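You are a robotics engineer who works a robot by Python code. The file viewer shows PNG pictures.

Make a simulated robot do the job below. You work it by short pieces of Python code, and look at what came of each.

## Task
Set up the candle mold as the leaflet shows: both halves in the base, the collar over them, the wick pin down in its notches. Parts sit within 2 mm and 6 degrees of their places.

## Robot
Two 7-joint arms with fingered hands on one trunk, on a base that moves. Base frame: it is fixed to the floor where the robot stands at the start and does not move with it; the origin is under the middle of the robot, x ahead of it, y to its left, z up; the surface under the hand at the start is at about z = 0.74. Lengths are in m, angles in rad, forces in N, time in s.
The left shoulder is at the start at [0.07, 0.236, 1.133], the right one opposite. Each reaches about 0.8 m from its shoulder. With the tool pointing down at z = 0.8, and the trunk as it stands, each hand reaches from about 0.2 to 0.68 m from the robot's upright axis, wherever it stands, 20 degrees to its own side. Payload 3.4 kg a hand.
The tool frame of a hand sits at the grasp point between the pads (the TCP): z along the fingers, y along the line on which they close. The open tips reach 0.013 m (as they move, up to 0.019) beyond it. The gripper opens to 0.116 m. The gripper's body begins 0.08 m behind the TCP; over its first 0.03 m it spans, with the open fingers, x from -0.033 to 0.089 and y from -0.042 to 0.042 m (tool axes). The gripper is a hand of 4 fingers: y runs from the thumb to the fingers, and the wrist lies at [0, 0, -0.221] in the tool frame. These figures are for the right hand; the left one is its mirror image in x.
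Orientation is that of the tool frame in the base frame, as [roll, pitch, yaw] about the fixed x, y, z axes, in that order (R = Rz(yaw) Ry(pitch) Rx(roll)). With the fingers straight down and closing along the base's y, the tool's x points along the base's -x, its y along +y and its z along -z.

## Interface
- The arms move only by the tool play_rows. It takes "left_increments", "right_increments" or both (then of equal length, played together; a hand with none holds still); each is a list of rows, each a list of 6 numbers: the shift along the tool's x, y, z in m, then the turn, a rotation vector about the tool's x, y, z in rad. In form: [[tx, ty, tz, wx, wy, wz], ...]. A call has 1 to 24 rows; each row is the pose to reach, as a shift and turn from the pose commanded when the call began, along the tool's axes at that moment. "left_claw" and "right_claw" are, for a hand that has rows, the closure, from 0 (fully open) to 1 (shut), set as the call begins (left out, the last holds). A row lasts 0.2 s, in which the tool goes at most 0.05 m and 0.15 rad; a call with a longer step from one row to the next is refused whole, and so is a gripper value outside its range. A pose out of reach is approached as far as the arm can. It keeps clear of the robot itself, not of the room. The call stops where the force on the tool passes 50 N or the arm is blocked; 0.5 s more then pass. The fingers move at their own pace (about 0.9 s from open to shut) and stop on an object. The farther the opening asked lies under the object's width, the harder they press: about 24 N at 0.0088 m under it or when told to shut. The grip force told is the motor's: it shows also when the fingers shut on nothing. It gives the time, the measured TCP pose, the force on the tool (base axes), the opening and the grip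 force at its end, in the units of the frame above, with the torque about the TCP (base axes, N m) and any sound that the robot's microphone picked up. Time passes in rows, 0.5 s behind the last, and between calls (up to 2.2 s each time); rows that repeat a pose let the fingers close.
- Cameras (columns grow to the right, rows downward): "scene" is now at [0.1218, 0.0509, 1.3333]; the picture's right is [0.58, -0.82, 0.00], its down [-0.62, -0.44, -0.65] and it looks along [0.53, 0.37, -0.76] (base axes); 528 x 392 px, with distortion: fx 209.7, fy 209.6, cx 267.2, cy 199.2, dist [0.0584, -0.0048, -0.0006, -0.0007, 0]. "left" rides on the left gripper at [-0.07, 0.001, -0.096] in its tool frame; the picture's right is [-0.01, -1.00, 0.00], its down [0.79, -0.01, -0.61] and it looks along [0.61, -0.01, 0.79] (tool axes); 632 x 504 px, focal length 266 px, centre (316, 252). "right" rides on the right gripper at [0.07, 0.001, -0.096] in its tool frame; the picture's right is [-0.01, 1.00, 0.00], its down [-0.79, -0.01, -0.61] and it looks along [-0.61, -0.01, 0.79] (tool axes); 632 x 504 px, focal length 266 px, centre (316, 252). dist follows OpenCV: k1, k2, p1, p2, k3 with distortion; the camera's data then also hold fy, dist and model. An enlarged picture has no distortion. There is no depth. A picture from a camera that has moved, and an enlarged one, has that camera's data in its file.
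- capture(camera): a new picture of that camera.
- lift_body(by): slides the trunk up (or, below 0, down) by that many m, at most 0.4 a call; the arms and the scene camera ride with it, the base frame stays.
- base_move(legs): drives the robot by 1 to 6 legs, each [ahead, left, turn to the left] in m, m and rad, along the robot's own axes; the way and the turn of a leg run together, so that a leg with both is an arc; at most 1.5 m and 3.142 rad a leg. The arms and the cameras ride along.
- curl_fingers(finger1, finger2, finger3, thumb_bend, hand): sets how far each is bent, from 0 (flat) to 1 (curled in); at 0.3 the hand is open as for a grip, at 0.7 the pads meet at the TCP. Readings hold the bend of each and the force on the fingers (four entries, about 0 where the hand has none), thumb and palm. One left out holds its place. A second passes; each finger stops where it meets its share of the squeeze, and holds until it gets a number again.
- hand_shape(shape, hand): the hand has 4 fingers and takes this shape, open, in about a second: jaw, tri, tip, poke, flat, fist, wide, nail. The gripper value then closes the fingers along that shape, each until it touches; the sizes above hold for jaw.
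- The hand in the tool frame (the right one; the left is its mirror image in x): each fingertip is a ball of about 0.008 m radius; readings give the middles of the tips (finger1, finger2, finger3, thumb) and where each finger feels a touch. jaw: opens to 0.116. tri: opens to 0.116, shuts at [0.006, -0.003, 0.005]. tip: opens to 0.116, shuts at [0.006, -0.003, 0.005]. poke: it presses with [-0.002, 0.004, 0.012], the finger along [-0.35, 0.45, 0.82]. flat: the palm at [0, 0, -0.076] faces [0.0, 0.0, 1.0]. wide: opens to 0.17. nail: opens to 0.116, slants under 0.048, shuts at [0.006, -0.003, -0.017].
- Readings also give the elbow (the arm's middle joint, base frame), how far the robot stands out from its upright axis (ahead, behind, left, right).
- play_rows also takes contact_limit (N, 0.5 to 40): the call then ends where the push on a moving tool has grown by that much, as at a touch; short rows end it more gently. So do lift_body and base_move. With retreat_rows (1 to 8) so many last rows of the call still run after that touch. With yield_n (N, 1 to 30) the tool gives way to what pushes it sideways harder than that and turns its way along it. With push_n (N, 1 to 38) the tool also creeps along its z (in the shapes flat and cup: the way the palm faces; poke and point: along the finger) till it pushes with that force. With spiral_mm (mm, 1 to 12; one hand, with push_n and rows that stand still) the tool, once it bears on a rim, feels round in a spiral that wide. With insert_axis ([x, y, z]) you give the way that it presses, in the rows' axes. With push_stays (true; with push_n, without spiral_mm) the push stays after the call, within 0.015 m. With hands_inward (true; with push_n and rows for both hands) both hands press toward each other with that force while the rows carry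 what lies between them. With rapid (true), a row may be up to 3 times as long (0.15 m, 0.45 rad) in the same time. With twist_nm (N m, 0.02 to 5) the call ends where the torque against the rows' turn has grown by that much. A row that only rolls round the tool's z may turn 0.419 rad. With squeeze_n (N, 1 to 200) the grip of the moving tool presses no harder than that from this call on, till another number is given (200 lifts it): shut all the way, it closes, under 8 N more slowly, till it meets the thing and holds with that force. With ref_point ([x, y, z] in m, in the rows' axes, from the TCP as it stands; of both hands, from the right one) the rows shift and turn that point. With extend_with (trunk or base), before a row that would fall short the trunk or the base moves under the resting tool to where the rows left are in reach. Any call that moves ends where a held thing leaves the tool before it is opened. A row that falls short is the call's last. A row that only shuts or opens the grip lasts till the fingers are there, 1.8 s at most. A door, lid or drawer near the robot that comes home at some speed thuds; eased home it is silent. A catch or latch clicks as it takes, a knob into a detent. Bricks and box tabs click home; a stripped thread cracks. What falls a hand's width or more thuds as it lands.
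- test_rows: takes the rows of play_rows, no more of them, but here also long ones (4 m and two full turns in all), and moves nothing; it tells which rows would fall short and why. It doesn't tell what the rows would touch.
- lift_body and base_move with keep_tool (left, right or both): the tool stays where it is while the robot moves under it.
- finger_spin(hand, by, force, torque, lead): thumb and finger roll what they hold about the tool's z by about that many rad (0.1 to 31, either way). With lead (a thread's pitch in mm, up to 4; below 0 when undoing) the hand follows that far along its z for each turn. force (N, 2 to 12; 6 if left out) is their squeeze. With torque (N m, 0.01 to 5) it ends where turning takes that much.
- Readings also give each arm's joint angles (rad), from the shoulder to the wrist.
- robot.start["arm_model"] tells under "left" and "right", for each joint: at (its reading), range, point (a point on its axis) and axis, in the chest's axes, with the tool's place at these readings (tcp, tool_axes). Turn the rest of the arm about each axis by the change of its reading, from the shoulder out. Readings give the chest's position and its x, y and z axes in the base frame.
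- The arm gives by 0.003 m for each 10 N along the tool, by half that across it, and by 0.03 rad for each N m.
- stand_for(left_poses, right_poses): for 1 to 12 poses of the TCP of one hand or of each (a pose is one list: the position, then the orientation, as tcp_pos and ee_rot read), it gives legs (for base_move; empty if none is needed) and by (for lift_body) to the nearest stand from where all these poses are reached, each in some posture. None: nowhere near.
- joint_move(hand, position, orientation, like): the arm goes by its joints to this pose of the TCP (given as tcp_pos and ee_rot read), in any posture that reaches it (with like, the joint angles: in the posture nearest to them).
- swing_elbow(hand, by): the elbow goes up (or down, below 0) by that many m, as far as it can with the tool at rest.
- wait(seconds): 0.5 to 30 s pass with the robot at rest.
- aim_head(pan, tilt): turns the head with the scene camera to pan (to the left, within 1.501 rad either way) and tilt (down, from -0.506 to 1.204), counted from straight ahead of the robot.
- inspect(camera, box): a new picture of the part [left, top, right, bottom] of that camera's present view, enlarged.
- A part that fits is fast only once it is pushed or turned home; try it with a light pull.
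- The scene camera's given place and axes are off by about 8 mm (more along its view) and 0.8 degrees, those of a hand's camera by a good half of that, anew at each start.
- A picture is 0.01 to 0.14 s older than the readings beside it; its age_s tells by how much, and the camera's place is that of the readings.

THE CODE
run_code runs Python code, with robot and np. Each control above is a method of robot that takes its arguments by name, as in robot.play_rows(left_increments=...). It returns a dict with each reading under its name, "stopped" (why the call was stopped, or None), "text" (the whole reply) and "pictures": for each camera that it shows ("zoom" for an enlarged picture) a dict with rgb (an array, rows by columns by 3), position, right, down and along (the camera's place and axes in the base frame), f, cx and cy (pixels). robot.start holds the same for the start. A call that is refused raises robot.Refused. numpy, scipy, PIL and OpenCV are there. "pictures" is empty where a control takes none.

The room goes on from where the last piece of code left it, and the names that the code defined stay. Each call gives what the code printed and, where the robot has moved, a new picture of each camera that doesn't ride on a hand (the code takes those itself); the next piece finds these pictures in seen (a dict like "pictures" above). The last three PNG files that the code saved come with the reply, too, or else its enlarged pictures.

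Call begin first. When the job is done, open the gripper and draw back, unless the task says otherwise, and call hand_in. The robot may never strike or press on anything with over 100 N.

Request:
begin()

```text
The code runs in /workdir/runs/start0.
clock: 0.0
left_tcp_pos: [0.3598, 0.441, 1.0472]
left_ee_rot: [3.141, 0.0, -3.141]
left_ft_force: [0.3, -0.3, -0.6]
left_torque: [0.04, 0.02, -0.03]
left_grip_width: 0.1158
left_grip_force: 0.1
left_shape: jaw
left_bend: [0.3, 0.3, 0.3, 0.3]
left_finger forces: [0.1, 0.0, 0.1, 0.0, 0.0, 0.0]
left_fingertips: [[-0.019, 0.0657, 0.0049], [0.0195, 0.0666, 0.0048], [0.0187, -0.0658, 0.0047], [-0.0192, -0.066, 0.005]]
left_joint angles: [-0.377, 1.532, 0.84, 1.927, -1.438, 2.014, -1.21]
left_elbow: [0.0911, 0.5087, 1.1384]
right_tcp_pos: [0.3442, 0.0525, 1.1221]
right_ee_rot: [-3.139, -0.003, 3.142]
right_ft_force: [0.8, 0.3, 0.1]
right_torque: [-0.04, 0.01, -0.01]
right_grip_width: 0.116
right_grip_force: 0.0
right_shape: jaw
right_bend: [0.3, 0.3, 0.3, 0.3]
right_finger forces: [0.0, 0.1, 0.0, 0.1, 0.0, 0.0]
right_fingertips: [[0.0182, 0.0665, 0.0047], [-0.0185, 0.0666, 0.0049], [-0.0189, -0.0661, 0.0051], [0.0192, -0.0656, 0.0055]]
right_joint angles: [1.803, 0.042, -1.126, 1.576, 1.829, -2.011, 0.073]
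right_elbow: [0.333, -0.2219, 1.209]
trunk travel left (down, up): [-0.64, 0.3]
robot x, y, heading: [-0.0035, -0.0008, 0.0]
stands out: [0.455, 0.263, 0.572, 0.299]
chest position: [0.0021, 0.0024, 1.1332]
chest axes: [[1.0, 0.0, -0.0021], [0.0, 1.0, -0.0018], [0.0021, 0.0018, 1.0]]
head pan, tilt: [0.614, 0.864]
at 0 s; pictures: scene
```

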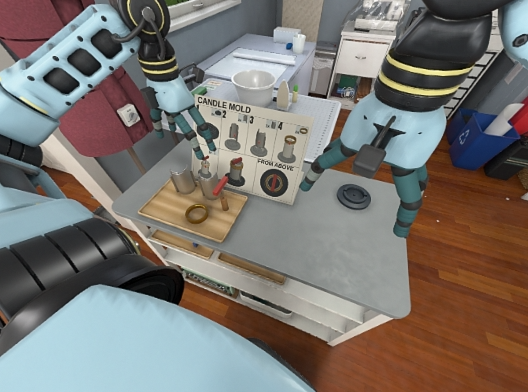

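```python
from PIL import Image
def save(p,name,scale=1):
    im=Image.fromarray(p['rgb'].astype(np.uint8))
    if scale!=1: im=im.resize((int(im.width*scale),int(im.height*scale)),Image.LANCZOS)
    im.save(name)
r=robot.inspect(camera='scene',box=[185,85,315,210]); save(r['pictures']['zoom'],'leaf.png'); print(r['text'])
r=robot.inspect(camera='scene',box=[135,145,255,250]); save(r['pictures']['zoom'],'parts.png')
r=robot.inspect(camera='scene',box=[320,170,390,225]); save(r['pictures']['zoom'],'base.png')
print(robot.start.keys())
print(robot.start['arm_model'])
```

```text
3.19 times; it has an f, cx and cy of its own
dict_keys(['stopped', 'text', 'clock', 'left_tcp_pos', 'left_ee_rot', 'left_ft_force', 'left_torque', 'left_grip_width', 'left_grip_force', 'left_shape', 'left_bend', 'left_finger forces', 'left_fingertips', 'left_joint angles', 'left_elbow', 'right_tcp_pos', 'right_ee_rot', 'right_ft_force', 'right_torque', 'right_grip_width', 'right_grip_force', 'right_shape', 'right_bend', 'right_finger forces', 'right_fingertips', 'right_joint angles', 'right_elbow', 'trunk travel left (down, up)', 'robot x, y, heading', 'stands out', 'chest position', 'chest axes', 'head pan, tilt', 'pictures', 'arm_model'])
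{'left': {'at': [-0.37699, 1.53222, 0.83898, 1.92632, -1.43867, 2.01428, -1.20864], 'range': [[-1.15192, 2.96706], [-0.40143, 2.56563], [-2.56563, 2.56563], [0.03491, 2.51327], [-2.86234, 2.86234], [-2.00713, 2.00713], [-3.00197, 3.00197]], 'point': [[0.0676, 0.1671, 0.0005], [0.0676, 0.234, 0.0007], [0.0664, 0.316, -0.0021], [0.0893, 0.5081, 0.0042], [0.1798, 0.5041, 0.0496], [0.3537, 0.4377, 0.1385], [0.354, 0.4379, 0.0835]], 'axis': [[0.0, -1.0, -0.0018], [0.9306, 0.0007, -0.3662], [0.0141, -0.9993, 0.0341], [0.4477, -0.0242, -0.8938], [-0.8431, 0.3216, -0.431], [0.3543, 0.9351, 0.0047], [-0.0037, -0.0037, 1.0]], 'slides': [False, False, False, False, False, False, False], 'tcp': [0.3546, 0.4385, -0.0829], 'tool_axes': [[-1.0, 0.0001, -0.0037], [0.0001, 1.0, 0.0037], [0.0037, 0.0037, -1.0]]}, 'right': {'at': [1.80293, 0.04241, -1.12626, 1.57586, 1.82876, -2.01027, 0.07313], 'range': [[-1.15192, 2.96706], [-0.40143, 2.56563], [-2.56563, 2.56563], [0.03491, 2.51327], [-2.86234, 2.86234], [-2.00713, 2.00713], [-3.00197, 3.00197]], 'point': [[0.0676, -0.1712, -0.0001], [0.0676, -0.2381, -0.0002], [0.1473, -0.2416, 0.0188], [0.3316, -0.224, 0.0755], [0.3529, -0.1375, 0.1237], [0.3389, 0.0485, 0.212], [0.3391, 0.0486, 0.157]], 'axis': [[0.0, -1.0, -0.0018], [0.2321, 0.0018, -0.9727], [0.9718, -0.0427, 0.2318], [-0.2272, -0.4312, 0.8732], [-0.0676, 0.9014, 0.4276], [0.9973, 0.0731, 0.0035], [0.0034, 0.0025, -1.0]], 'slides': [False, False, False, False, False, False, False], 'tcp': [0.3397, 0.0491, -0.0094], 'tool_axes': [[-1.0, 0.0001, -0.0034], [0.0001, 1.0, 0.0025], [0.0034, 0.0025, -1.0]]}}
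at 0 s; pictures: leaf.png, parts.png, base.png
```

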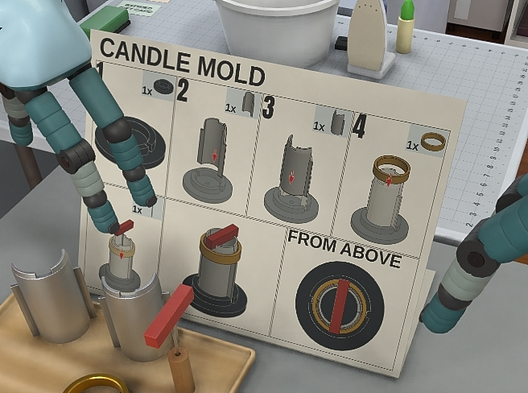

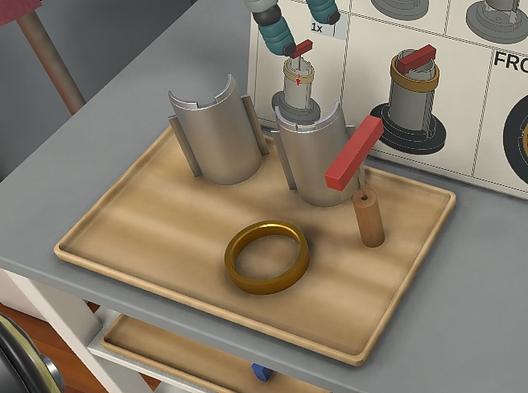

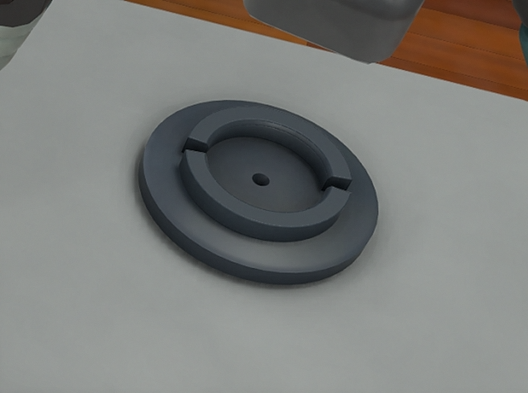

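```python
def cap(c,name=None):
    r=robot.capture(camera=c); p=r['pictures'][c]
    if name: save(p,name)
    return p
pl=cap('left','l.png'); pr=cap('right','r.png')
for p in (pl,pr): print({k:v for k,v in p.items() if k!='rgb'})
print({k:v for k,v in robot.start['pictures']['scene'].items() if k!='rgb'})
r=robot.inspect(camera='scene',box=[190,105,260,160]); save(r['pictures']['zoom'],'leaf.png'); print({k:v for k,v in r['pictures']['zoom'].items() if k!='rgb'})
```

```text
{'position': array([0.4275, 0.443 , 1.1423]), 'right': array([ 8.1e-03, -1.0e+00,  2.0e-04]), 'down': array([-0.7944, -0.0063,  0.6074]), 'along': array([-0.6073, -0.0051, -0.7944]), 'f': 266.3, 'cx': 316.0, 'cy': 252.0, 'age_s': 0.021}
{'position': array([0.2756, 0.0534, 1.2186]), 'right': array([9.e-03, 1.e+00, 1.e-04]), 'down': array([ 0.7952, -0.0073,  0.6062]), 'along': array([ 0.6062, -0.0053, -0.7952]), 'f': 266.3, 'cx': 316.0, 'cy': 252.0, 'age_s': 0.046}
{'position': array([0.1218, 0.0509, 1.3333]), 'right': array([ 5.757e-01, -8.176e-01,  2.000e-04]), 'down': array([-0.623 , -0.4389, -0.6476]), 'along': array([ 0.5296,  0.3727, -0.762 ]), 'f': 209.7, 'cx': 267.2, 'cy': 199.2, 'fy': 209.6, 'dist': array([ 0.0584, -0.0048, -0.0006, -0.0007,  0.    ]), 'model': 'radial', 'age_s': 0.03}
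{'position': array([0.1218, 0.0509, 1.3333]), 'right': array([ 5.757e-01, -8.176e-01,  2.000e-04]), 'down': array([-0.623 , -0.4389, -0.6476]), 'along': array([ 0.5296,  0.3727, -0.762 ]), 'f': 1516.6, 'cx': 565.8, 'cy': 673.4, 'age_s': 0.03}
at 0 s; pictures: l.png, r.png, leaf.png
```

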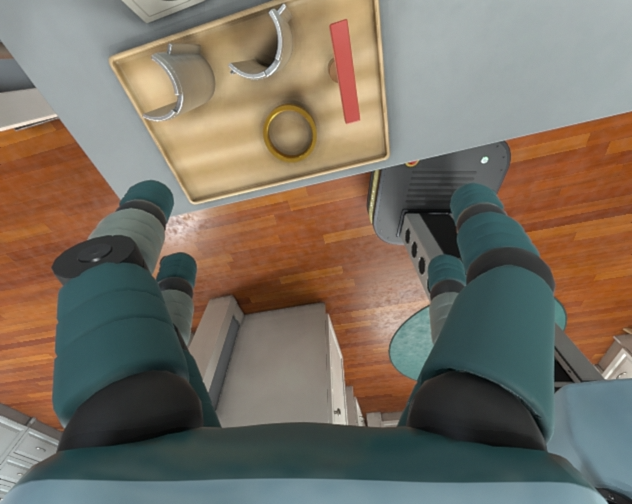

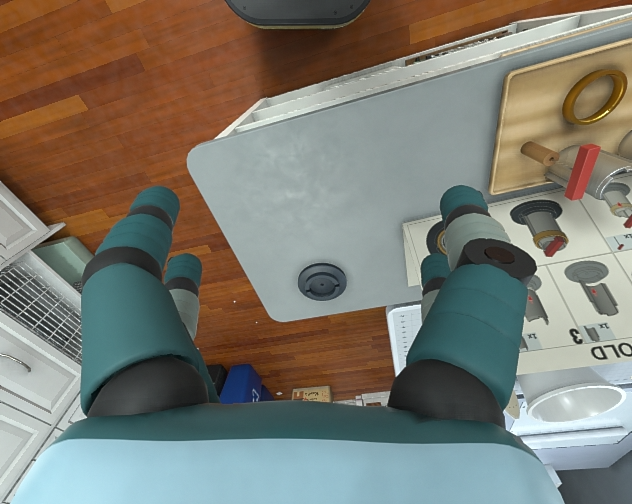

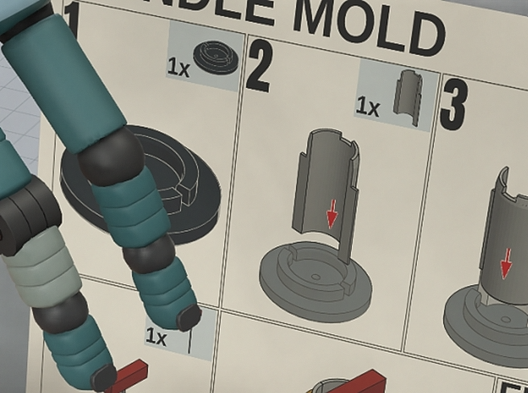

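```python
def zoom(c,box,name=None):
    r=robot.inspect(camera=c,box=[int(b) for b in box]); p=r['pictures']['zoom']
    if name: save(p,name)
    return p
zl=zoom('left',[125,0,315,150],'a.png')
z=zoom('scene',[245,115,305,170],'b.png')
z=zoom('scene',[220,150,305,210],'c.png')
```

```text
at 0 s; pictures: a.png, b.png, c.png
```

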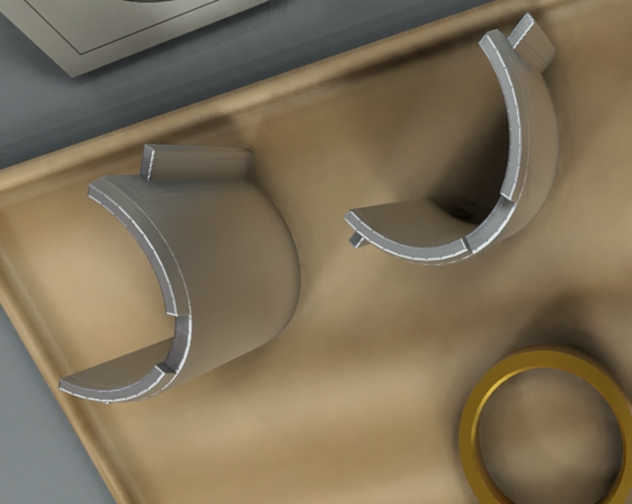

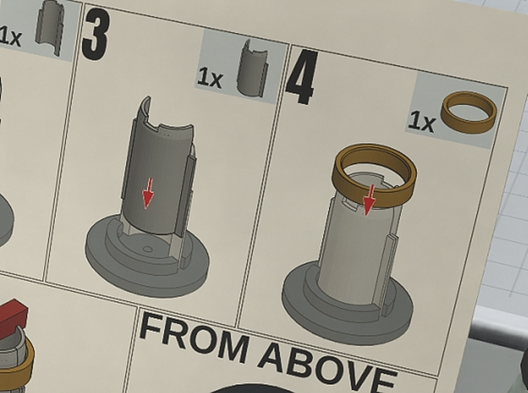

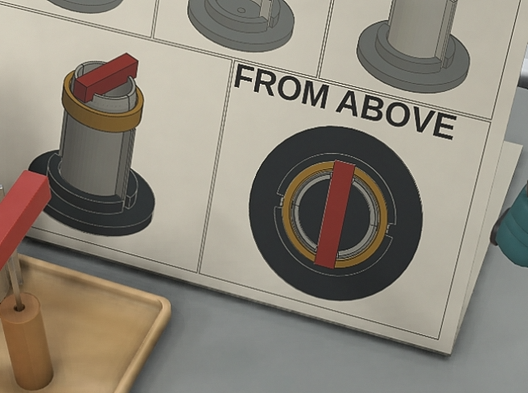

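```python
import cv2
from scipy.spatial.transform import Rotation as Rot
np.set_printoptions(precision=4,suppress=True,linewidth=160)
def ray(p,u,v):
    if 'dist' in p and p.get('dist') is not None:
        K=np.array([[p['f'],0,p['cx']],[0,p.get('fy',p['f']),p['cy']],[0,0,1]])
        x,y=cv2.undistortPoints(np.array([[[u,v]]],float),K,np.array(p['dist'],float))[0,0]
    else:
        x=(u-p['cx'])/p['f']; y=(v-p['cy'])/p['f']
    d=p['along']+x*p['right']+y*p['down']
    return np.array(p['position']),d/np.linalg.norm(d)
def onz(p,u,v,z):
    o,d=ray(p,u,v); return o+d*(z-o[2])/d[2]
def proj(p,P):
    P=np.atleast_2d(P)-p['position']
    M=np.linalg.inv(np.array([p['right'],p['down'],p['along']]).T)
    c=P@M.T
    return np.c_[p['cx']+p['f']*c[:,0]/c[:,2],p['cy']+p['f']*c[:,1]/c[:,2]]
def tri(obs):
    A=np.zeros((3,3));b=np.zeros(3);R=[]
    for p,u,v in obs:
        o,d=ray(p,u,v);M=np.eye(3)-np.outer(d,d);A+=M;b+=M@o;R.append((o,M))
    X=np.linalg.solve(A,b)
    return X,[round(float(np.linalg.norm(M@(X-o))),4) for o,M in R]
S0=robot.start['pictures']['scene']
print('base',tri([(S0,354,195),(pr,322,285)]),onz(S0,354,195,.745),onz(pr,322,285,.745))
print('ring',tri([(S0,196,213),(pr,595,97),(pl,290,132)]))
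print('bar',tri([(S0,220,186),(pr,583,171),(pl,345,70)]))
for uv in [(112,58),(190,202),(388,157)]: print('tray',onz(pl,*uv,.75))
for uv in [(188,155),(275,320),(630,35)]: print('table',onz(pr,*uv,.74))
for uv in [(113,207),(409,318),(405,183)]: print('table',onz(S0,*uv,.74))
for uv in [(297,205),(303,205),(193,97),(311,113)]: print('leaf',onz(S0,*uv,.74))
print('leaf top',tri([(S0,299,110),(pr,515,372)]))
for uv in [(90,190),(62,385),(180,340),(485,37),(347,215),(490,222)]: print('half',onz(zl,*uv,.84))
```

```text
base (array([0.5229, 0.0668, 0.9564]), [0.0101, 0.0101]) [0.7329 0.087  0.745 ] [0.7392 0.0641 0.745 ]
ring (array([0.3351, 0.4811, 0.7587]), [0.0108, 0.0066, 0.0045])
bar (array([0.4101, 0.4211, 0.8646]), [0.0085, 0.0048, 0.0043])
tray [0.4165 0.6858 0.75  ]
tray [0.228  0.6456 0.75  ]
tray [0.3027 0.337  0.75  ]
table [ 0.4227 -0.1743  0.74  ]
table [ 0.8793 -0.067   0.74  ]
table [0.264  0.4914 0.74  ]
table [0.1942 0.761  0.74  ]
table [ 0.422  -0.1618  0.74  ]
table [ 0.9093 -0.0487  0.74  ]
leaf [0.5738 0.2369 0.74  ]
leaf [0.5863 0.2192 0.74  ]
leaf [0.9441 1.1847 0.74  ]
leaf [1.194  0.5054 0.74  ]
leaf top (array([0.582 , 0.2819, 1.0653]), [0.01, 0.01])
half [0.4199 0.5931 0.84  ]
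half [0.3711 0.6195 0.84  ]
half [0.3837 0.5793 0.84  ]
half [0.4522 0.4813 0.84  ]
half [0.4149 0.5234 0.84  ]
half [0.4136 0.4836 0.84  ]
at 0 s; pictures: none, as the robot has not moved
```

```python
import datetime
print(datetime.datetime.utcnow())
PI=np.pi
for yaw in [PI,PI+.8,PI+1.57,0,-.8,PI-.8,PI/2]:
    poses=[[0.74,0.07,0.85,PI,0,yaw],[0.74,0.07,1.0,PI,0,yaw]]
    r=robot.stand_for(left_poses=poses); print('L',round(yaw,2),r['text'])
    r=robot.stand_for(right_poses=poses); print('R',round(yaw,2),r['text'])
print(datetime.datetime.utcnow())
```

```text
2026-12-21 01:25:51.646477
L 3.14 legs: [[0.15, -0.225, 0.0], [0.0, 0.0, -0.524]]
by: 0.0
R 3.14 legs: [[0.075, 0.0, 0.0], [0.0, 0.0, 1.047]]
by: 0.0
L 3.94 legs: [[0.15, -0.225, 0.0], [0.0, 0.0, -0.524]]
by: 0.0
R 3.94 legs: [[0.075, 0.0, 0.0], [0.0, 0.0, 1.047]]
by: 0.0
L 4.71 legs: [[0.15, -0.225, 0.0], [0.0, 0.0, -0.524]]
by: 0.0
R 4.71 legs: [[0.075, 0.0, 0.0], [0.0, 0.0, 1.047]]
by: 0.0
L 0 legs: [[0.15, -0.225, 0.0], [0.0, 0.0, -0.524]]
by: 0.0
R 0 legs: [[0.075, 0.0, 0.0], [0.0, 0.0, 1.047]]
by: 0.0
L -0.8 legs: [[0.15, -0.225, 0.0], [0.0, 0.0, -0.524]]
by: 0.0
R -0.8 legs: [[0.075, 0.0, 0.0], [0.0, 0.0, 1.047]]
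by: 0.0
L 2.34 legs: [[0.15, -0.225, 0.0], [0.0, 0.0, -0.524]]
by: 0.0
R 2.34 legs: [[0.075, 0.0, 0.0], [0.0, 0.0, 1.047]]
by: 0.0
L 1.57 legs: [[0.15, -0.225, 0.0], [0.0, 0.0, -0.524]]
by: 0.0
R 1.57 legs: [[0.075, 0.0, 0.0], [0.0, 0.0, 1.047]]
by: 0.0
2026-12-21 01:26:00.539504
at 0 s; pictures: scene
```

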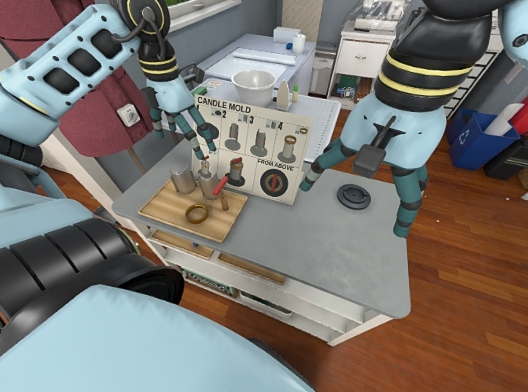

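```python
state=dict(robot.start)
def upd(r):
    for k,v in r.items():
        if k not in('pictures','text'): state[k]=v
    return r
def pose(h):
    return np.array(state[h+'_tcp_pos'],float),Rot.from_euler('xyz',state[h+'_ee_rot']).as_matrix()
def brief(r,h):
    print('t',r.get('clock'),'stop:',r['stopped'],'pos',r[h+'_tcp_pos'],'rot',r[h+'_ee_rot'],'F',r[h+'_ft_force'],'T',r[h+'_torque'],'w',r[h+'_grip_width'],'gf',r[h+'_grip_force'],'ff',r[h+'_finger forces'])
def rows_to(h,P,R=None,step=0.03,astep=0.12,hold=0):
    p0,R0=pose(h)
    if R is None: R=R0
    d=R0.T@(np.array(P)-p0); w=Rot.from_matrix(R0.T@R).as_rotvec()
    n=max(1,int(np.ceil(max(np.linalg.norm(d)/step,np.linalg.norm(w)/astep))))
    return [list(np.r_[d,w]*(i+1)/n) for i in range(n)]+[list(np.r_[d,w])]*hold
def move(h,P,R=None,step=0.03,astep=0.12,quiet=False,**kw):
    if R is None: R=pose(h)[1]
    for it in range(10):
        rows=rows_to(h,P,R,step,astep)
        last=len(rows)<=24
        r=upd(robot.play_rows(**{h+'_increments':rows[:24]},**kw))
        if last or r['stopped']: break
    if not quiet or r['stopped']: brief(r,h)
    return r
def grip(h,c,n=3,**kw):
    r=upd(robot.play_rows(**{h+'_increments':[[0]*6]*n,h+'_claw':c},**kw)); return r
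def Rdown(yaw): # yaw of the tool's -x
    return Rot.from_euler('xyz',[PI,0,PI+yaw]).as_matrix()
ims=[]
for sh in ['tri','tip','nail']:
    r=upd(robot.hand_shape(shape=sh,hand='right'))
    row=[]
    for c in [0.0,0.7,1.0]:
        r=grip('right',c)
        print(sh,c,r['right_grip_width'],r['right_bend'],r['right_fingertips'])
        if c>0: row.append(cap('right')['rgb'])
    ims.append(np.hstack(row))
    grip('right',0)
Image.fromarray(np.vstack(ims).astype(np.uint8)).save('a.png')
print(r['text'])
```

```text
tri 0.0 0.116 [0.3, 0.3, 0.3, 0.3] [[0.0182, 0.0665, 0.0047], [-0.0185, 0.0666, 0.0049], [-0.0189, -0.0661, 0.0051], [0.0192, -0.0656, 0.0055]]
tri 0.7 0.0346 [0.58, 0.58, 0.58, 0.58] [[0.0189, 0.0251, 0.0042], [-0.0194, 0.0247, 0.0038], [-0.0194, -0.0249, 0.0043], [0.019, -0.0246, 0.0048]]
tri 1.0 0.0 [0.71, 0.72, 0.72, 0.7] [[0.0194, 0.0069, 0.0038], [-0.0185, 0.0051, 0.0035], [-0.0189, -0.0051, 0.0028], [0.0193, -0.0023, 0.0036]]
tip 0.0 0.1152 [0.3, 0.3, 0.3, 0.3] [[0.0188, 0.0659, 0.0046], [-0.0193, 0.0663, 0.0043], [-0.0198, -0.0667, 0.004], [0.0187, -0.0662, 0.005]]
tip 0.7 0.0327 [0.58, 0.58, 0.58, 0.59] [[0.0189, 0.0255, 0.0046], [-0.0184, 0.0253, 0.006], [-0.0191, -0.0249, 0.0046], [0.0193, -0.0247, 0.0047]]
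tip 1.0 0.0 [0.71, 0.72, 0.72, 0.7] [[0.0188, 0.006, 0.0053], [-0.019, 0.0047, 0.004], [-0.0185, -0.0053, 0.0052], [0.0189, -0.0035, 0.0038]]
nail 0.0 0.1154 [0.3, 0.3, 0.3, 0.3] [[0.0191, 0.0661, 0.0048], [-0.0194, 0.0663, 0.0051], [-0.0188, -0.0654, 0.0053], [0.0192, -0.0661, 0.0039]]
nail 0.7 0.034 [0.62, 0.62, 0.62, 0.48] [[0.0194, 0.0247, -0.0168], [-0.019, 0.0252, -0.0181], [-0.0191, -0.0252, -0.0167], [0.0186, -0.0254, -0.0163]]
nail 1.0 0.0002 [0.77, 0.77, 0.77, 0.56] [[0.0187, 0.0053, -0.0187], [-0.0193, 0.0047, -0.0188], [-0.0188, -0.0044, -0.019], [0.0188, -0.0031, -0.0194]]
clock: 21.5
left_tcp_pos: [0.3593, 0.4409, 1.0474]
left_ee_rot: [-3.14, -0.002, -3.141]
left_ft_force: [0.4, -0.2, 1.0]
left_mean force: [-0.01, 0.0, 0.08]
left_torque: [0.0, 0.02, 0.01]
left_grip_width: 0.1158
left_grip_force: 0.1
left_shape: jaw
left_bend: [0.3, 0.3, 0.3, 0.3]
left_finger forces: [0.0, 0.0, 0.0, 0.1, 0.1, 0.1]
left_fingertips: [[-0.019, 0.0657, 0.0049], [0.0195, 0.0666, 0.0048], [0.0187, -0.0658, 0.0047], [-0.0192, -0.066, 0.005]]
left_joint angles: [-0.377, 1.531, 0.84, 1.927, -1.438, 2.016, -1.208]
left_elbow: [0.0911, 0.5087, 1.1384]
right_tcp_pos: [0.344, 0.0504, 1.1222]
right_ee_rot: [-3.139, -0.003, 3.142]
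right_ft_force: [0.5, 0.4, 1.0]
right_mean force: [-0.21, 0.08, -0.12]
right_torque: [0.0, 0.01, -0.01]
right_grip_width: 0.0002
right_grip_force: 24.3
right_shape: nail
right_bend: [0.77, 0.77, 0.77, 0.56]
right_finger forces: [0.1, 0.0, 0.1, 0.0, 0.1, 0.0]
right_fingertips: [[0.0187, 0.0053, -0.0187], [-0.0193, 0.0047, -0.0188], [-0.0188, -0.0044, -0.019], [0.0188, -0.0031, -0.0194]]
right_joint angles: [1.801, 0.045, -1.124, 1.581, 1.833, -2.012, 0.077]
right_elbow: [0.3311, -0.2226, 1.209]
right joints allow a turn about the tool's z of: [3.491, -2.967]
trunk travel left (down, up): [-0.64, 0.3]
robot x, y, heading: [-0.0035, -0.0008, 0.0]
stands out: [0.454, 0.263, 0.572, 0.299]
chest position: [0.0021, 0.0024, 1.1332]
chest axes: [[1.0, 0.0, -0.0021], [0.0, 1.0, -0.0018], [0.0021, 0.0018, 1.0]]
head pan, tilt: [0.614, 0.864]
at 23 s; pictures: scene, a.png
```

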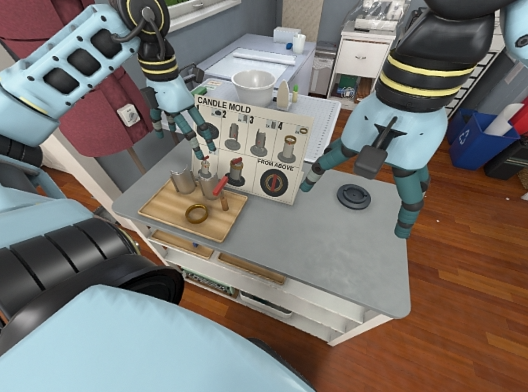

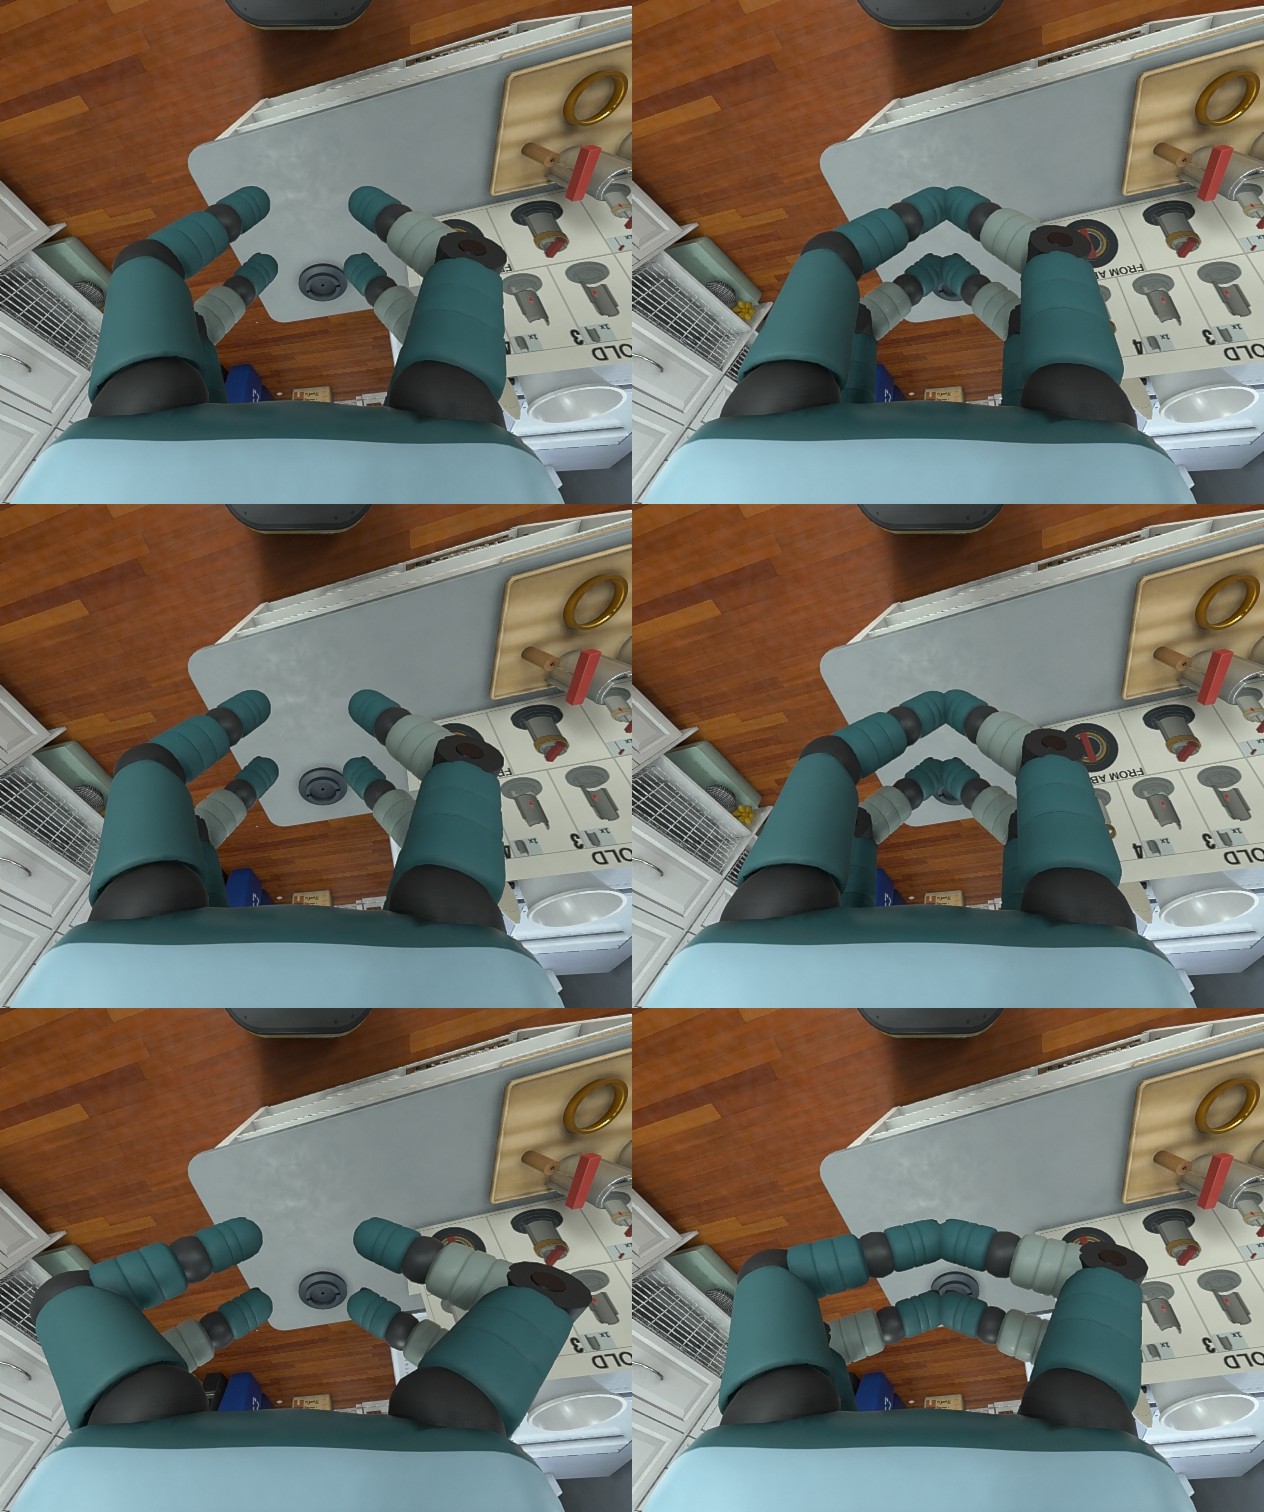

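```python
upd(robot.hand_shape(shape='jaw',hand='right'))
pr=cap('right'); pl=cap('left')
z1=zoom('right',[200,0,400,150],'a.png'); z2=zoom('left',[350,110,570,290],'b.png')
for z in (0.03,0.15):
    print(z,[onz(pr,*uv,z)[:2] for uv in [(225,0),(245,22),(300,28),(350,22),(370,0)]])
    print(z,[onz(pl,*uv,z)[:2] for uv in [(375,172),(369,205),(380,238),(405,243),(510,150),(500,190)]])
```

```text
0.03 [array([ 0.1447, -0.2457]), array([ 0.1996, -0.1897]), array([ 0.2167, -0.0041]), array([0.2026, 0.1659]), array([0.1487, 0.2274])]
0.03 [array([0.0081, 0.1858]), array([-0.1487,  0.1912]), array([-0.3334,  0.1116]), array([-0.3635, -0.0215]), array([ 0.104 , -0.3509]), array([-0.0699, -0.3848])]
0.15 [array([ 0.1579, -0.2156]), array([ 0.2072, -0.1652]), array([0.2226, 0.0016]), array([0.2099, 0.1545]), array([0.1615, 0.2097])]
0.15 [array([0.0533, 0.2136]), array([-0.0865,  0.2184]), array([-0.2513,  0.1473]), array([-0.2782,  0.0286]), array([ 0.1388, -0.2653]), array([-0.0163, -0.2955])]
at 24 s; pictures: scene, a.png, b.png
```

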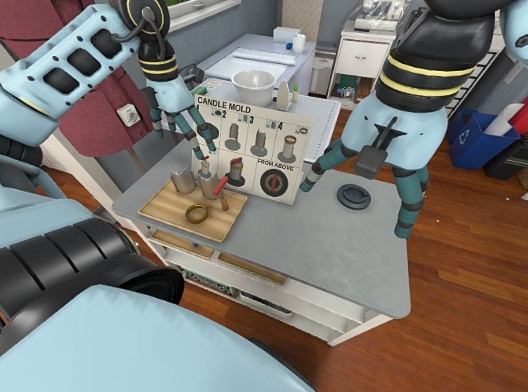

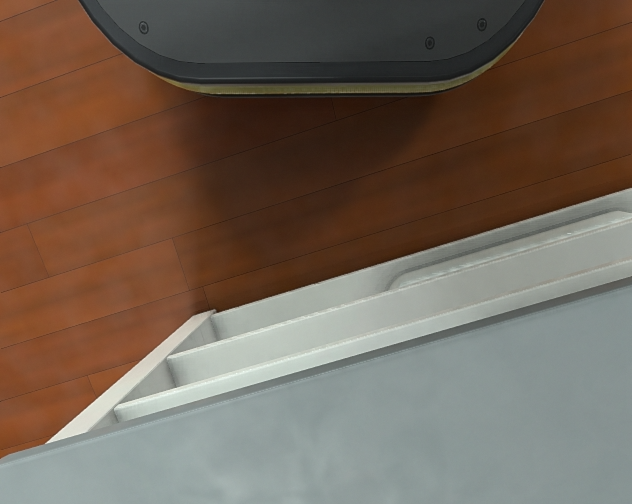

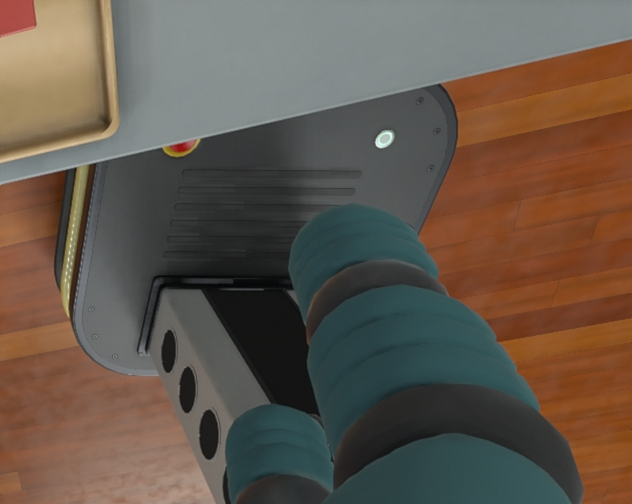

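```python
from scipy.optimize import least_squares
AM=robot.start['arm_model']
def fk(h,q):
    m=AM[h]; T=np.eye(4); pts=[]
    for i in range(7):
        a=np.array(m['axis'][i]);a=a/np.linalg.norm(a);p=np.array(m['point'][i])
        pts.append((T@np.r_[p,1])[:3])
        R=Rot.from_rotvec(a*(q[i]-m['at'][i])).as_matrix();E=np.eye(4);E[:3,:3]=R;E[:3,3]=p-R@p
        T=T@E
    return (T@np.r_[m['tcp'],1])[:3],T[:3,:3]@np.array(m['tool_axes']).T,np.array(pts)
def ik(h,P,R,stand,q0=None,n=1):
    # stand: x,y,heading,chest z
    Rz=Rot.from_euler('z',stand[2]).as_matrix(); c=np.array([stand[0],stand[1],stand[3]])
    Pc=Rz.T@(np.array(P)-c); Rc=Rz.T@R
    rg=np.array(AM[h]['range']); mid=rg.mean(1); half=(rg[:,1]-rg[:,0])/2
    def f(q):
        p,r,_=fk(h,q); return np.r_[(p-Pc)*10,Rot.from_matrix(Rc.T@r).as_rotvec()*2,0.03*((q-mid)/half)**3]
    best=None; rs=np.random.RandomState(0)
    for k in range(n):
        qi=np.clip(np.array(q0 if q0 is not None else AM[h]['at'])+(rs.randn(7)*.7 if k else 0),rg[:,0]+1e-3,rg[:,1]-1e-3)
        s=least_squares(f,qi,bounds=(rg[:,0],rg[:,1]))
        if best is None or s.cost<best.cost: best=s
    q=best.x;p,r,pts=fk(h,q)
    return q,np.linalg.norm(best.fun[:6])/10,np.min(np.minimum(q-rg[:,0],rg[:,1]-q)),Rz@pts[3]+c
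upd(robot.hand_shape(shape='jaw',hand='right')); grip('right',0.9)
pr=cap('right'); zr=zoom('right',[440,200,632,400],'a.png')
zs=zoom('scene',[185,85,315,210],'b.png')
grip('right',0)
zb=zoom('right',[285,250,360,315],'c.png')
```

```text
at 29 s; pictures: scene, a.png, b.png, c.png
```

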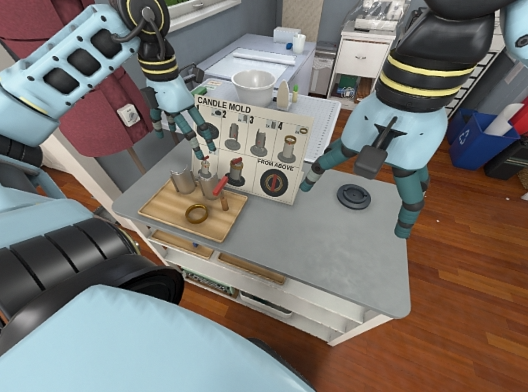

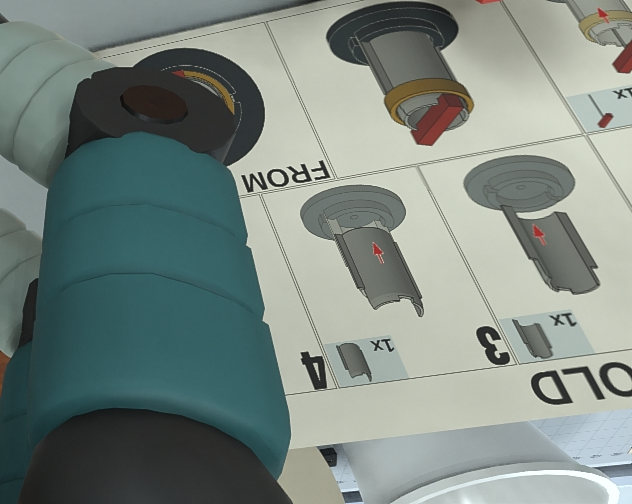

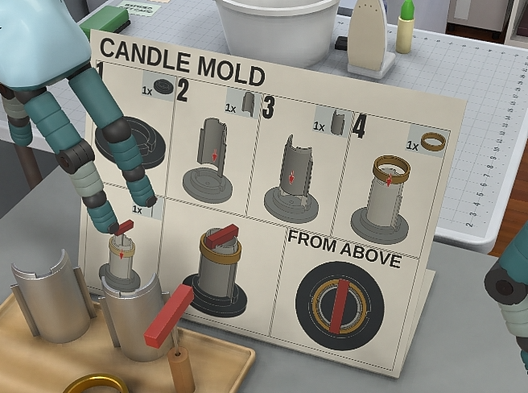

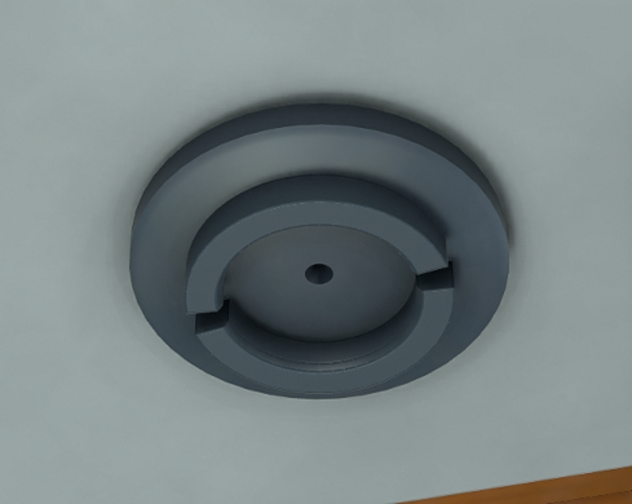

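```python
a=onz(zb,205,322,.765);b=onz(zb,437,278,.765);print(a,b,np.degrees(np.arctan2(*(b-a)[1::-1])))
print('base dia',np.linalg.norm(onz(zb,131,262,.75)-onz(zb,509,262,.75)),'hole',onz(zb,319,273,.75))
print('leaf O',tri([(zr,605,383),(zs,222,71)]), tri([(zr,315,370),(zs,360,128)]))
TH=np.radians(14); U=np.array([np.cos(TH),np.sin(TH),0]);V=np.array([-np.sin(TH),np.cos(TH),0])
def uv(P): return np.array([P@U,P@V,P[2]])
for h,st in [('left',(0.08,-0.15,-35)),('left',(0.08,-0.25,-35)),('left',(0.08,-0.3,-25)),('right',(0.08,0.1,45)),('right',(0.08,0.0,35)),('right',(0.08,0.05,30))]:
    c=st[0]*U+st[1]*V; stand=(c[0],c[1],TH+np.radians(st[2]),1.25)
    print(h,st)
    for nm,P in [('base',(0.738,0.066,0.83)),('baseH',(0.738,0.066,0.98)),('h1',(0.39,0.585,0.83)),('ring',(0.335,0.48,0.76))]:
        q,e,m,el=ik(h,P,Rdown(0),stand,n=2)
        print('  ',nm,round(e,4),round(m,2),q.round(2),uv(el).round(3))
```

```text
[0.7407 0.0288 0.765 ] [0.7221 0.1003 0.765 ] 104.59050728371861
base dia 0.1186587679087266 hole [0.7345 0.0646 0.75  ]
leaf O (array([0.7292, 0.6229, 0.9289]), [0.006, 0.006]) (array([0.7423, 0.4237, 0.9102]), [0.0047, 0.0047])
left (0.08, -0.15, -35)
   base 0.0 0.82 [ 1.1   0.93 -1.49  1.14 -1.7   1.19 -0.98] [0.522 0.073 1.169]
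   baseH 0.0001 0.17 [-0.98  2.3   0.46  1.39 -1.01  1.06 -1.02] [0.524 0.063 1.336]
   h1 0.0 0.38 [-0.77  0.96  1.01  0.59 -1.93  1.3  -2.62] [0.338 0.246 1.142]
   ring 0.0 0.31 [-0.84  0.43  1.07  1.28 -2.18  1.29 -2.38] [0.211 0.212 1.082]
left (0.08, -0.25, -35)
   base 0.0 0.86 [ 0.95  1.17 -1.37  1.24 -1.68  1.15 -1.14] [0.499 0.036 1.179]
   baseH 0.0 0.54 [ 1.33  1.35 -1.43  1.48 -1.61  1.47 -1.08] [0.489 0.067 1.234]
   h1 0.0521 0.14 [-0.71  1.11  0.8   0.2  -1.7   1.06 -2.86] [0.374 0.141 1.16 ]
   ring 0.0003 0.16 [-0.74  0.9   0.77  0.38 -1.68  1.1  -2.84] [0.327 0.139 1.123]
left (0.08, -0.3, -25)
   base 0.0 0.82 [ 1.09  0.95 -1.46  1.03 -1.66  1.18 -1.29] [0.475 0.    1.169]
   baseH 0.0001 0.17 [-0.99  2.28  0.41  1.3  -0.96  1.07 -1.33] [ 0.479 -0.007  1.332]
   h1 0.0726 0.17 [-0.31  1.26 -0.01  0.2  -1.33  0.97 -2.83] [0.351 0.119 1.161]
   ring 0.0169 0.11 [-0.35  1.1  -0.    0.21 -1.3   1.01 -2.89] [0.33  0.111 1.126]
right (0.08, 0.1, 45)
   base 0.0 0.98 [ 0.24  1.59 -0.94  1.34  1.78 -0.9  -0.85] [ 0.504 -0.2    1.236]
   baseH 0.0 0.7 [ 0.73  1.87 -1.11  1.57  1.8  -1.22 -0.82] [ 0.467 -0.23   1.299]
   h1 0.0003 0.27 [ 1.15 -0.13 -1.37  0.4   1.17 -1.29  0.01] [0.426 0.199 1.146]
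   ring 0.0 0.67 [ 0.91  0.27 -1.48  1.21  0.99 -1.28  0.46] [0.48  0.1   1.085]
right (0.08, 0.0, 35)
   base 0.0 0.79 [ 0.85  1.11 -1.18  1.24  1.36 -1.22 -0.61] [ 0.501 -0.28   1.161]
   baseH 0.0 0.52 [ 1.31  1.3  -1.4   1.48  1.51 -1.49 -0.53] [ 0.499 -0.31   1.228]
   h1 0.0894 0.0 [ 1.18 -0.4  -1.57  0.27  1.28 -0.97  0.01] [0.378 0.081 1.159]
   ring 0.0349 0.0 [ 1.   -0.4  -1.57  0.32  1.15 -1.04  0.1 ] [0.362 0.07  1.122]
right (0.08, 0.05, 30)
   base 0.0 0.78 [ 0.89  1.06 -1.2   1.16  1.36 -1.23 -0.72] [ 0.482 -0.252  1.158]
   baseH 0.0 0.52 [ 1.34  1.25 -1.43  1.41  1.51 -1.49 -0.64] [ 0.48  -0.283  1.228]
   h1 0.0723 0.0 [ 1.17 -0.4  -1.57  0.34  1.26 -1.03 -0.01] [0.383 0.104 1.156]
   ring 0.0181 0.0 [ 0.98 -0.4  -1.57  0.39  1.11 -1.11  0.08] [0.364 0.093 1.116]
at 29 s; pictures: none, as the robot has not moved
```

```python
ims=[]
for pan,tilt in [(1.45,0.7),(-1.3,0.7)]:
    upd(robot.aim_head(pan=pan,tilt=tilt)); p=cap('scene'); ims.append(p['rgb'])
Image.fromarray(np.hstack(ims).astype(np.uint8)).resize((1584,588),Image.LANCZOS).save('a.png')
upd(robot.aim_head(pan=0.6,tilt=0.86))
```

```text
at 35 s; pictures: scene, a.png
```

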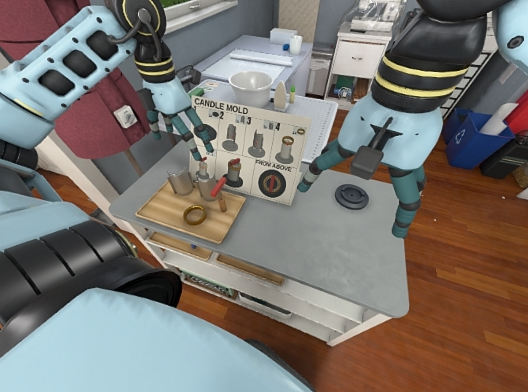

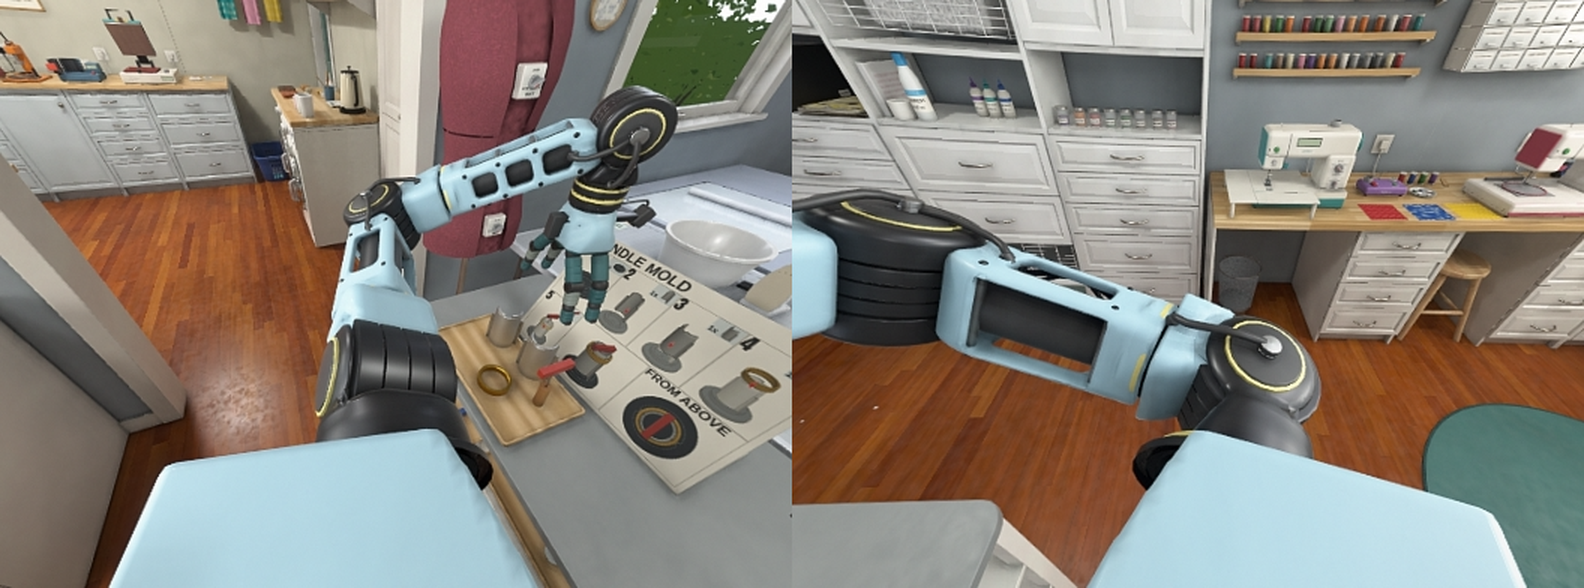

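```python
r=upd(robot.lift_body(by=0.12)); print(r['stopped'],r['chest position'])
r=upd(robot.base_move(legs=[[0.025,0.16,0],[0,0,1.05]])); print(r['text'])
upd(robot.aim_head(pan=-0.7,tilt=0.85))
pr=cap('right','a.png')
```

```text
None [0.0027, 0.0023, 1.253]
clock: 42.0
left_tcp_pos: [-0.18, 0.6913, 1.1662]
left_ee_rot: [-3.141, -0.002, -2.093]
left_ft_force: [-0.6, -0.2, 0.0]
left_torque: [0.0, -0.01, -0.04]
left_grip_width: 0.1158
left_grip_force: 0.0
left_shape: jaw
left_bend: [0.3, 0.3, 0.3, 0.3]
left_finger forces: [0.1, 0.0, 0.0, 0.0, 0.0, 0.0]
left_fingertips: [[-0.019, 0.0657, 0.0049], [0.0195, 0.0666, 0.0048], [0.0187, -0.0658, 0.0047], [-0.0192, -0.066, 0.005]]
left_joint angles: [-0.403, 1.534, 0.864, 1.927, -1.435, 2.014, -1.208]
left_elbow: [-0.3736, 0.4933, 1.2551]
right_tcp_pos: [0.151, 0.4842, 1.2417]
right_ee_rot: [-3.139, -0.003, -2.094]
right_ft_force: [-0.4, 0.1, -1.3]
right_torque: [0.01, -0.02, 0.04]
right_grip_width: 0.1153
right_grip_force: 0.1
right_shape: jaw
right_bend: [0.3, 0.3, 0.3, 0.31]
right_finger forces: [0.0, 0.0, 0.0, 0.0, 0.1, 0.0]
right_fingertips: [[0.0186, 0.0659, 0.0058], [-0.0188, 0.0664, 0.0052], [-0.0195, -0.0663, 0.0047], [0.018, -0.0658, 0.0042]]
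right_joint angles: [1.803, 0.045, -1.124, 1.581, 1.833, -2.012, 0.077]
right_elbow: [0.3834, 0.3378, 1.3254]
trunk travel left (down, up): [-0.76, 0.18]
robot x, y, heading: [0.0236, 0.1605, 1.047]
stands out: [0.455, 0.263, 0.571, 0.299]
chest position: [0.0246, 0.1633, 1.2524]
chest axes: [[0.4977, 0.8673, -0.0023], [-0.8673, 0.4977, -0.0015], [-0.0002, 0.0028, 1.0]]
head pan, tilt: [0.602, 0.86]
at 44 s; pictures: scene, a.png
```

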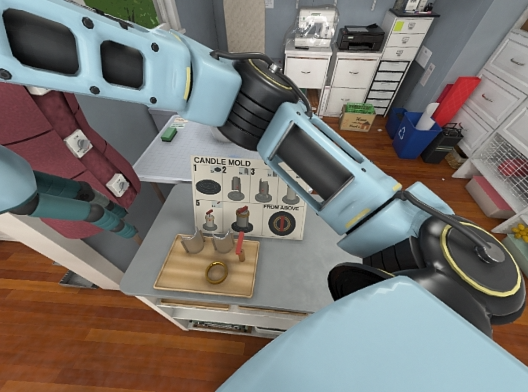

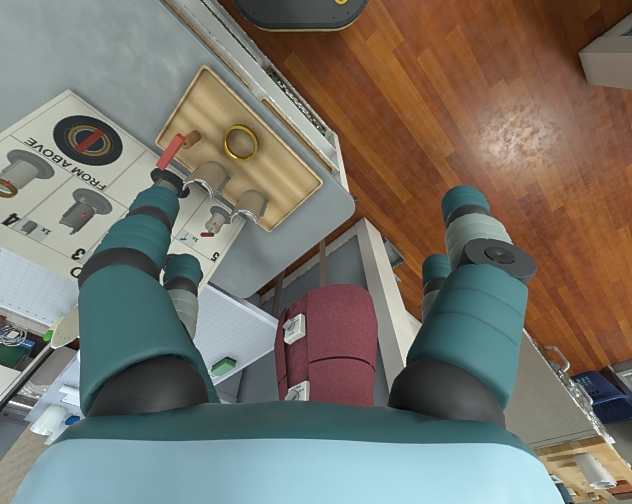

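```python
S1=seen['scene']
X,e=tri([(zs,92,30),(S1,191,154)]);print('leaf TL',X,uv(X),e)
X,e=tri([(zs,399,378),(S1,303,240),(pr,69,90)]);print('leaf BR',X,uv(X),e)
X,e=tri([(zs,222,71),(S1,238,162),(zr,605,383)]);print('leaf O',X,uv(X),e)
r=move('right',[0.27,0.42,1.12],Rdown(TH))
print(r['right_joint angles'],r['right_elbow'])
pr=cap('right','a.png')
```

```text
leaf TL [0.5982 0.6882 1.0066] [0.7469 0.523  1.0066] [0.0035, 0.0035]
leaf BR [0.5501 0.2435 0.7609] [0.5927 0.1032 0.7609] [0.0024, 0.0072, 0.0049]
leaf O [0.6583 0.5441 0.9743] [0.7704 0.3687 0.9743] [0.0116, 0.0036, 0.0095]
t 45.8 stop: None pos [0.2702, 0.4201, 1.1183] rot [3.14, -0.001, -2.893] F [0.3, -0.4, 0.7] T [-0.04, -0.04, -0.02] w 0.1153 gf 0.0 ff [0.0, 0.1, 0.0, 0.0, 0.0, 0.1]
[1.848, 0.67, -1.538, 2.147, 1.864, -1.621, 0.719] [0.5029, 0.2232, 1.3175]
at 46 s; pictures: scene, a.png
```

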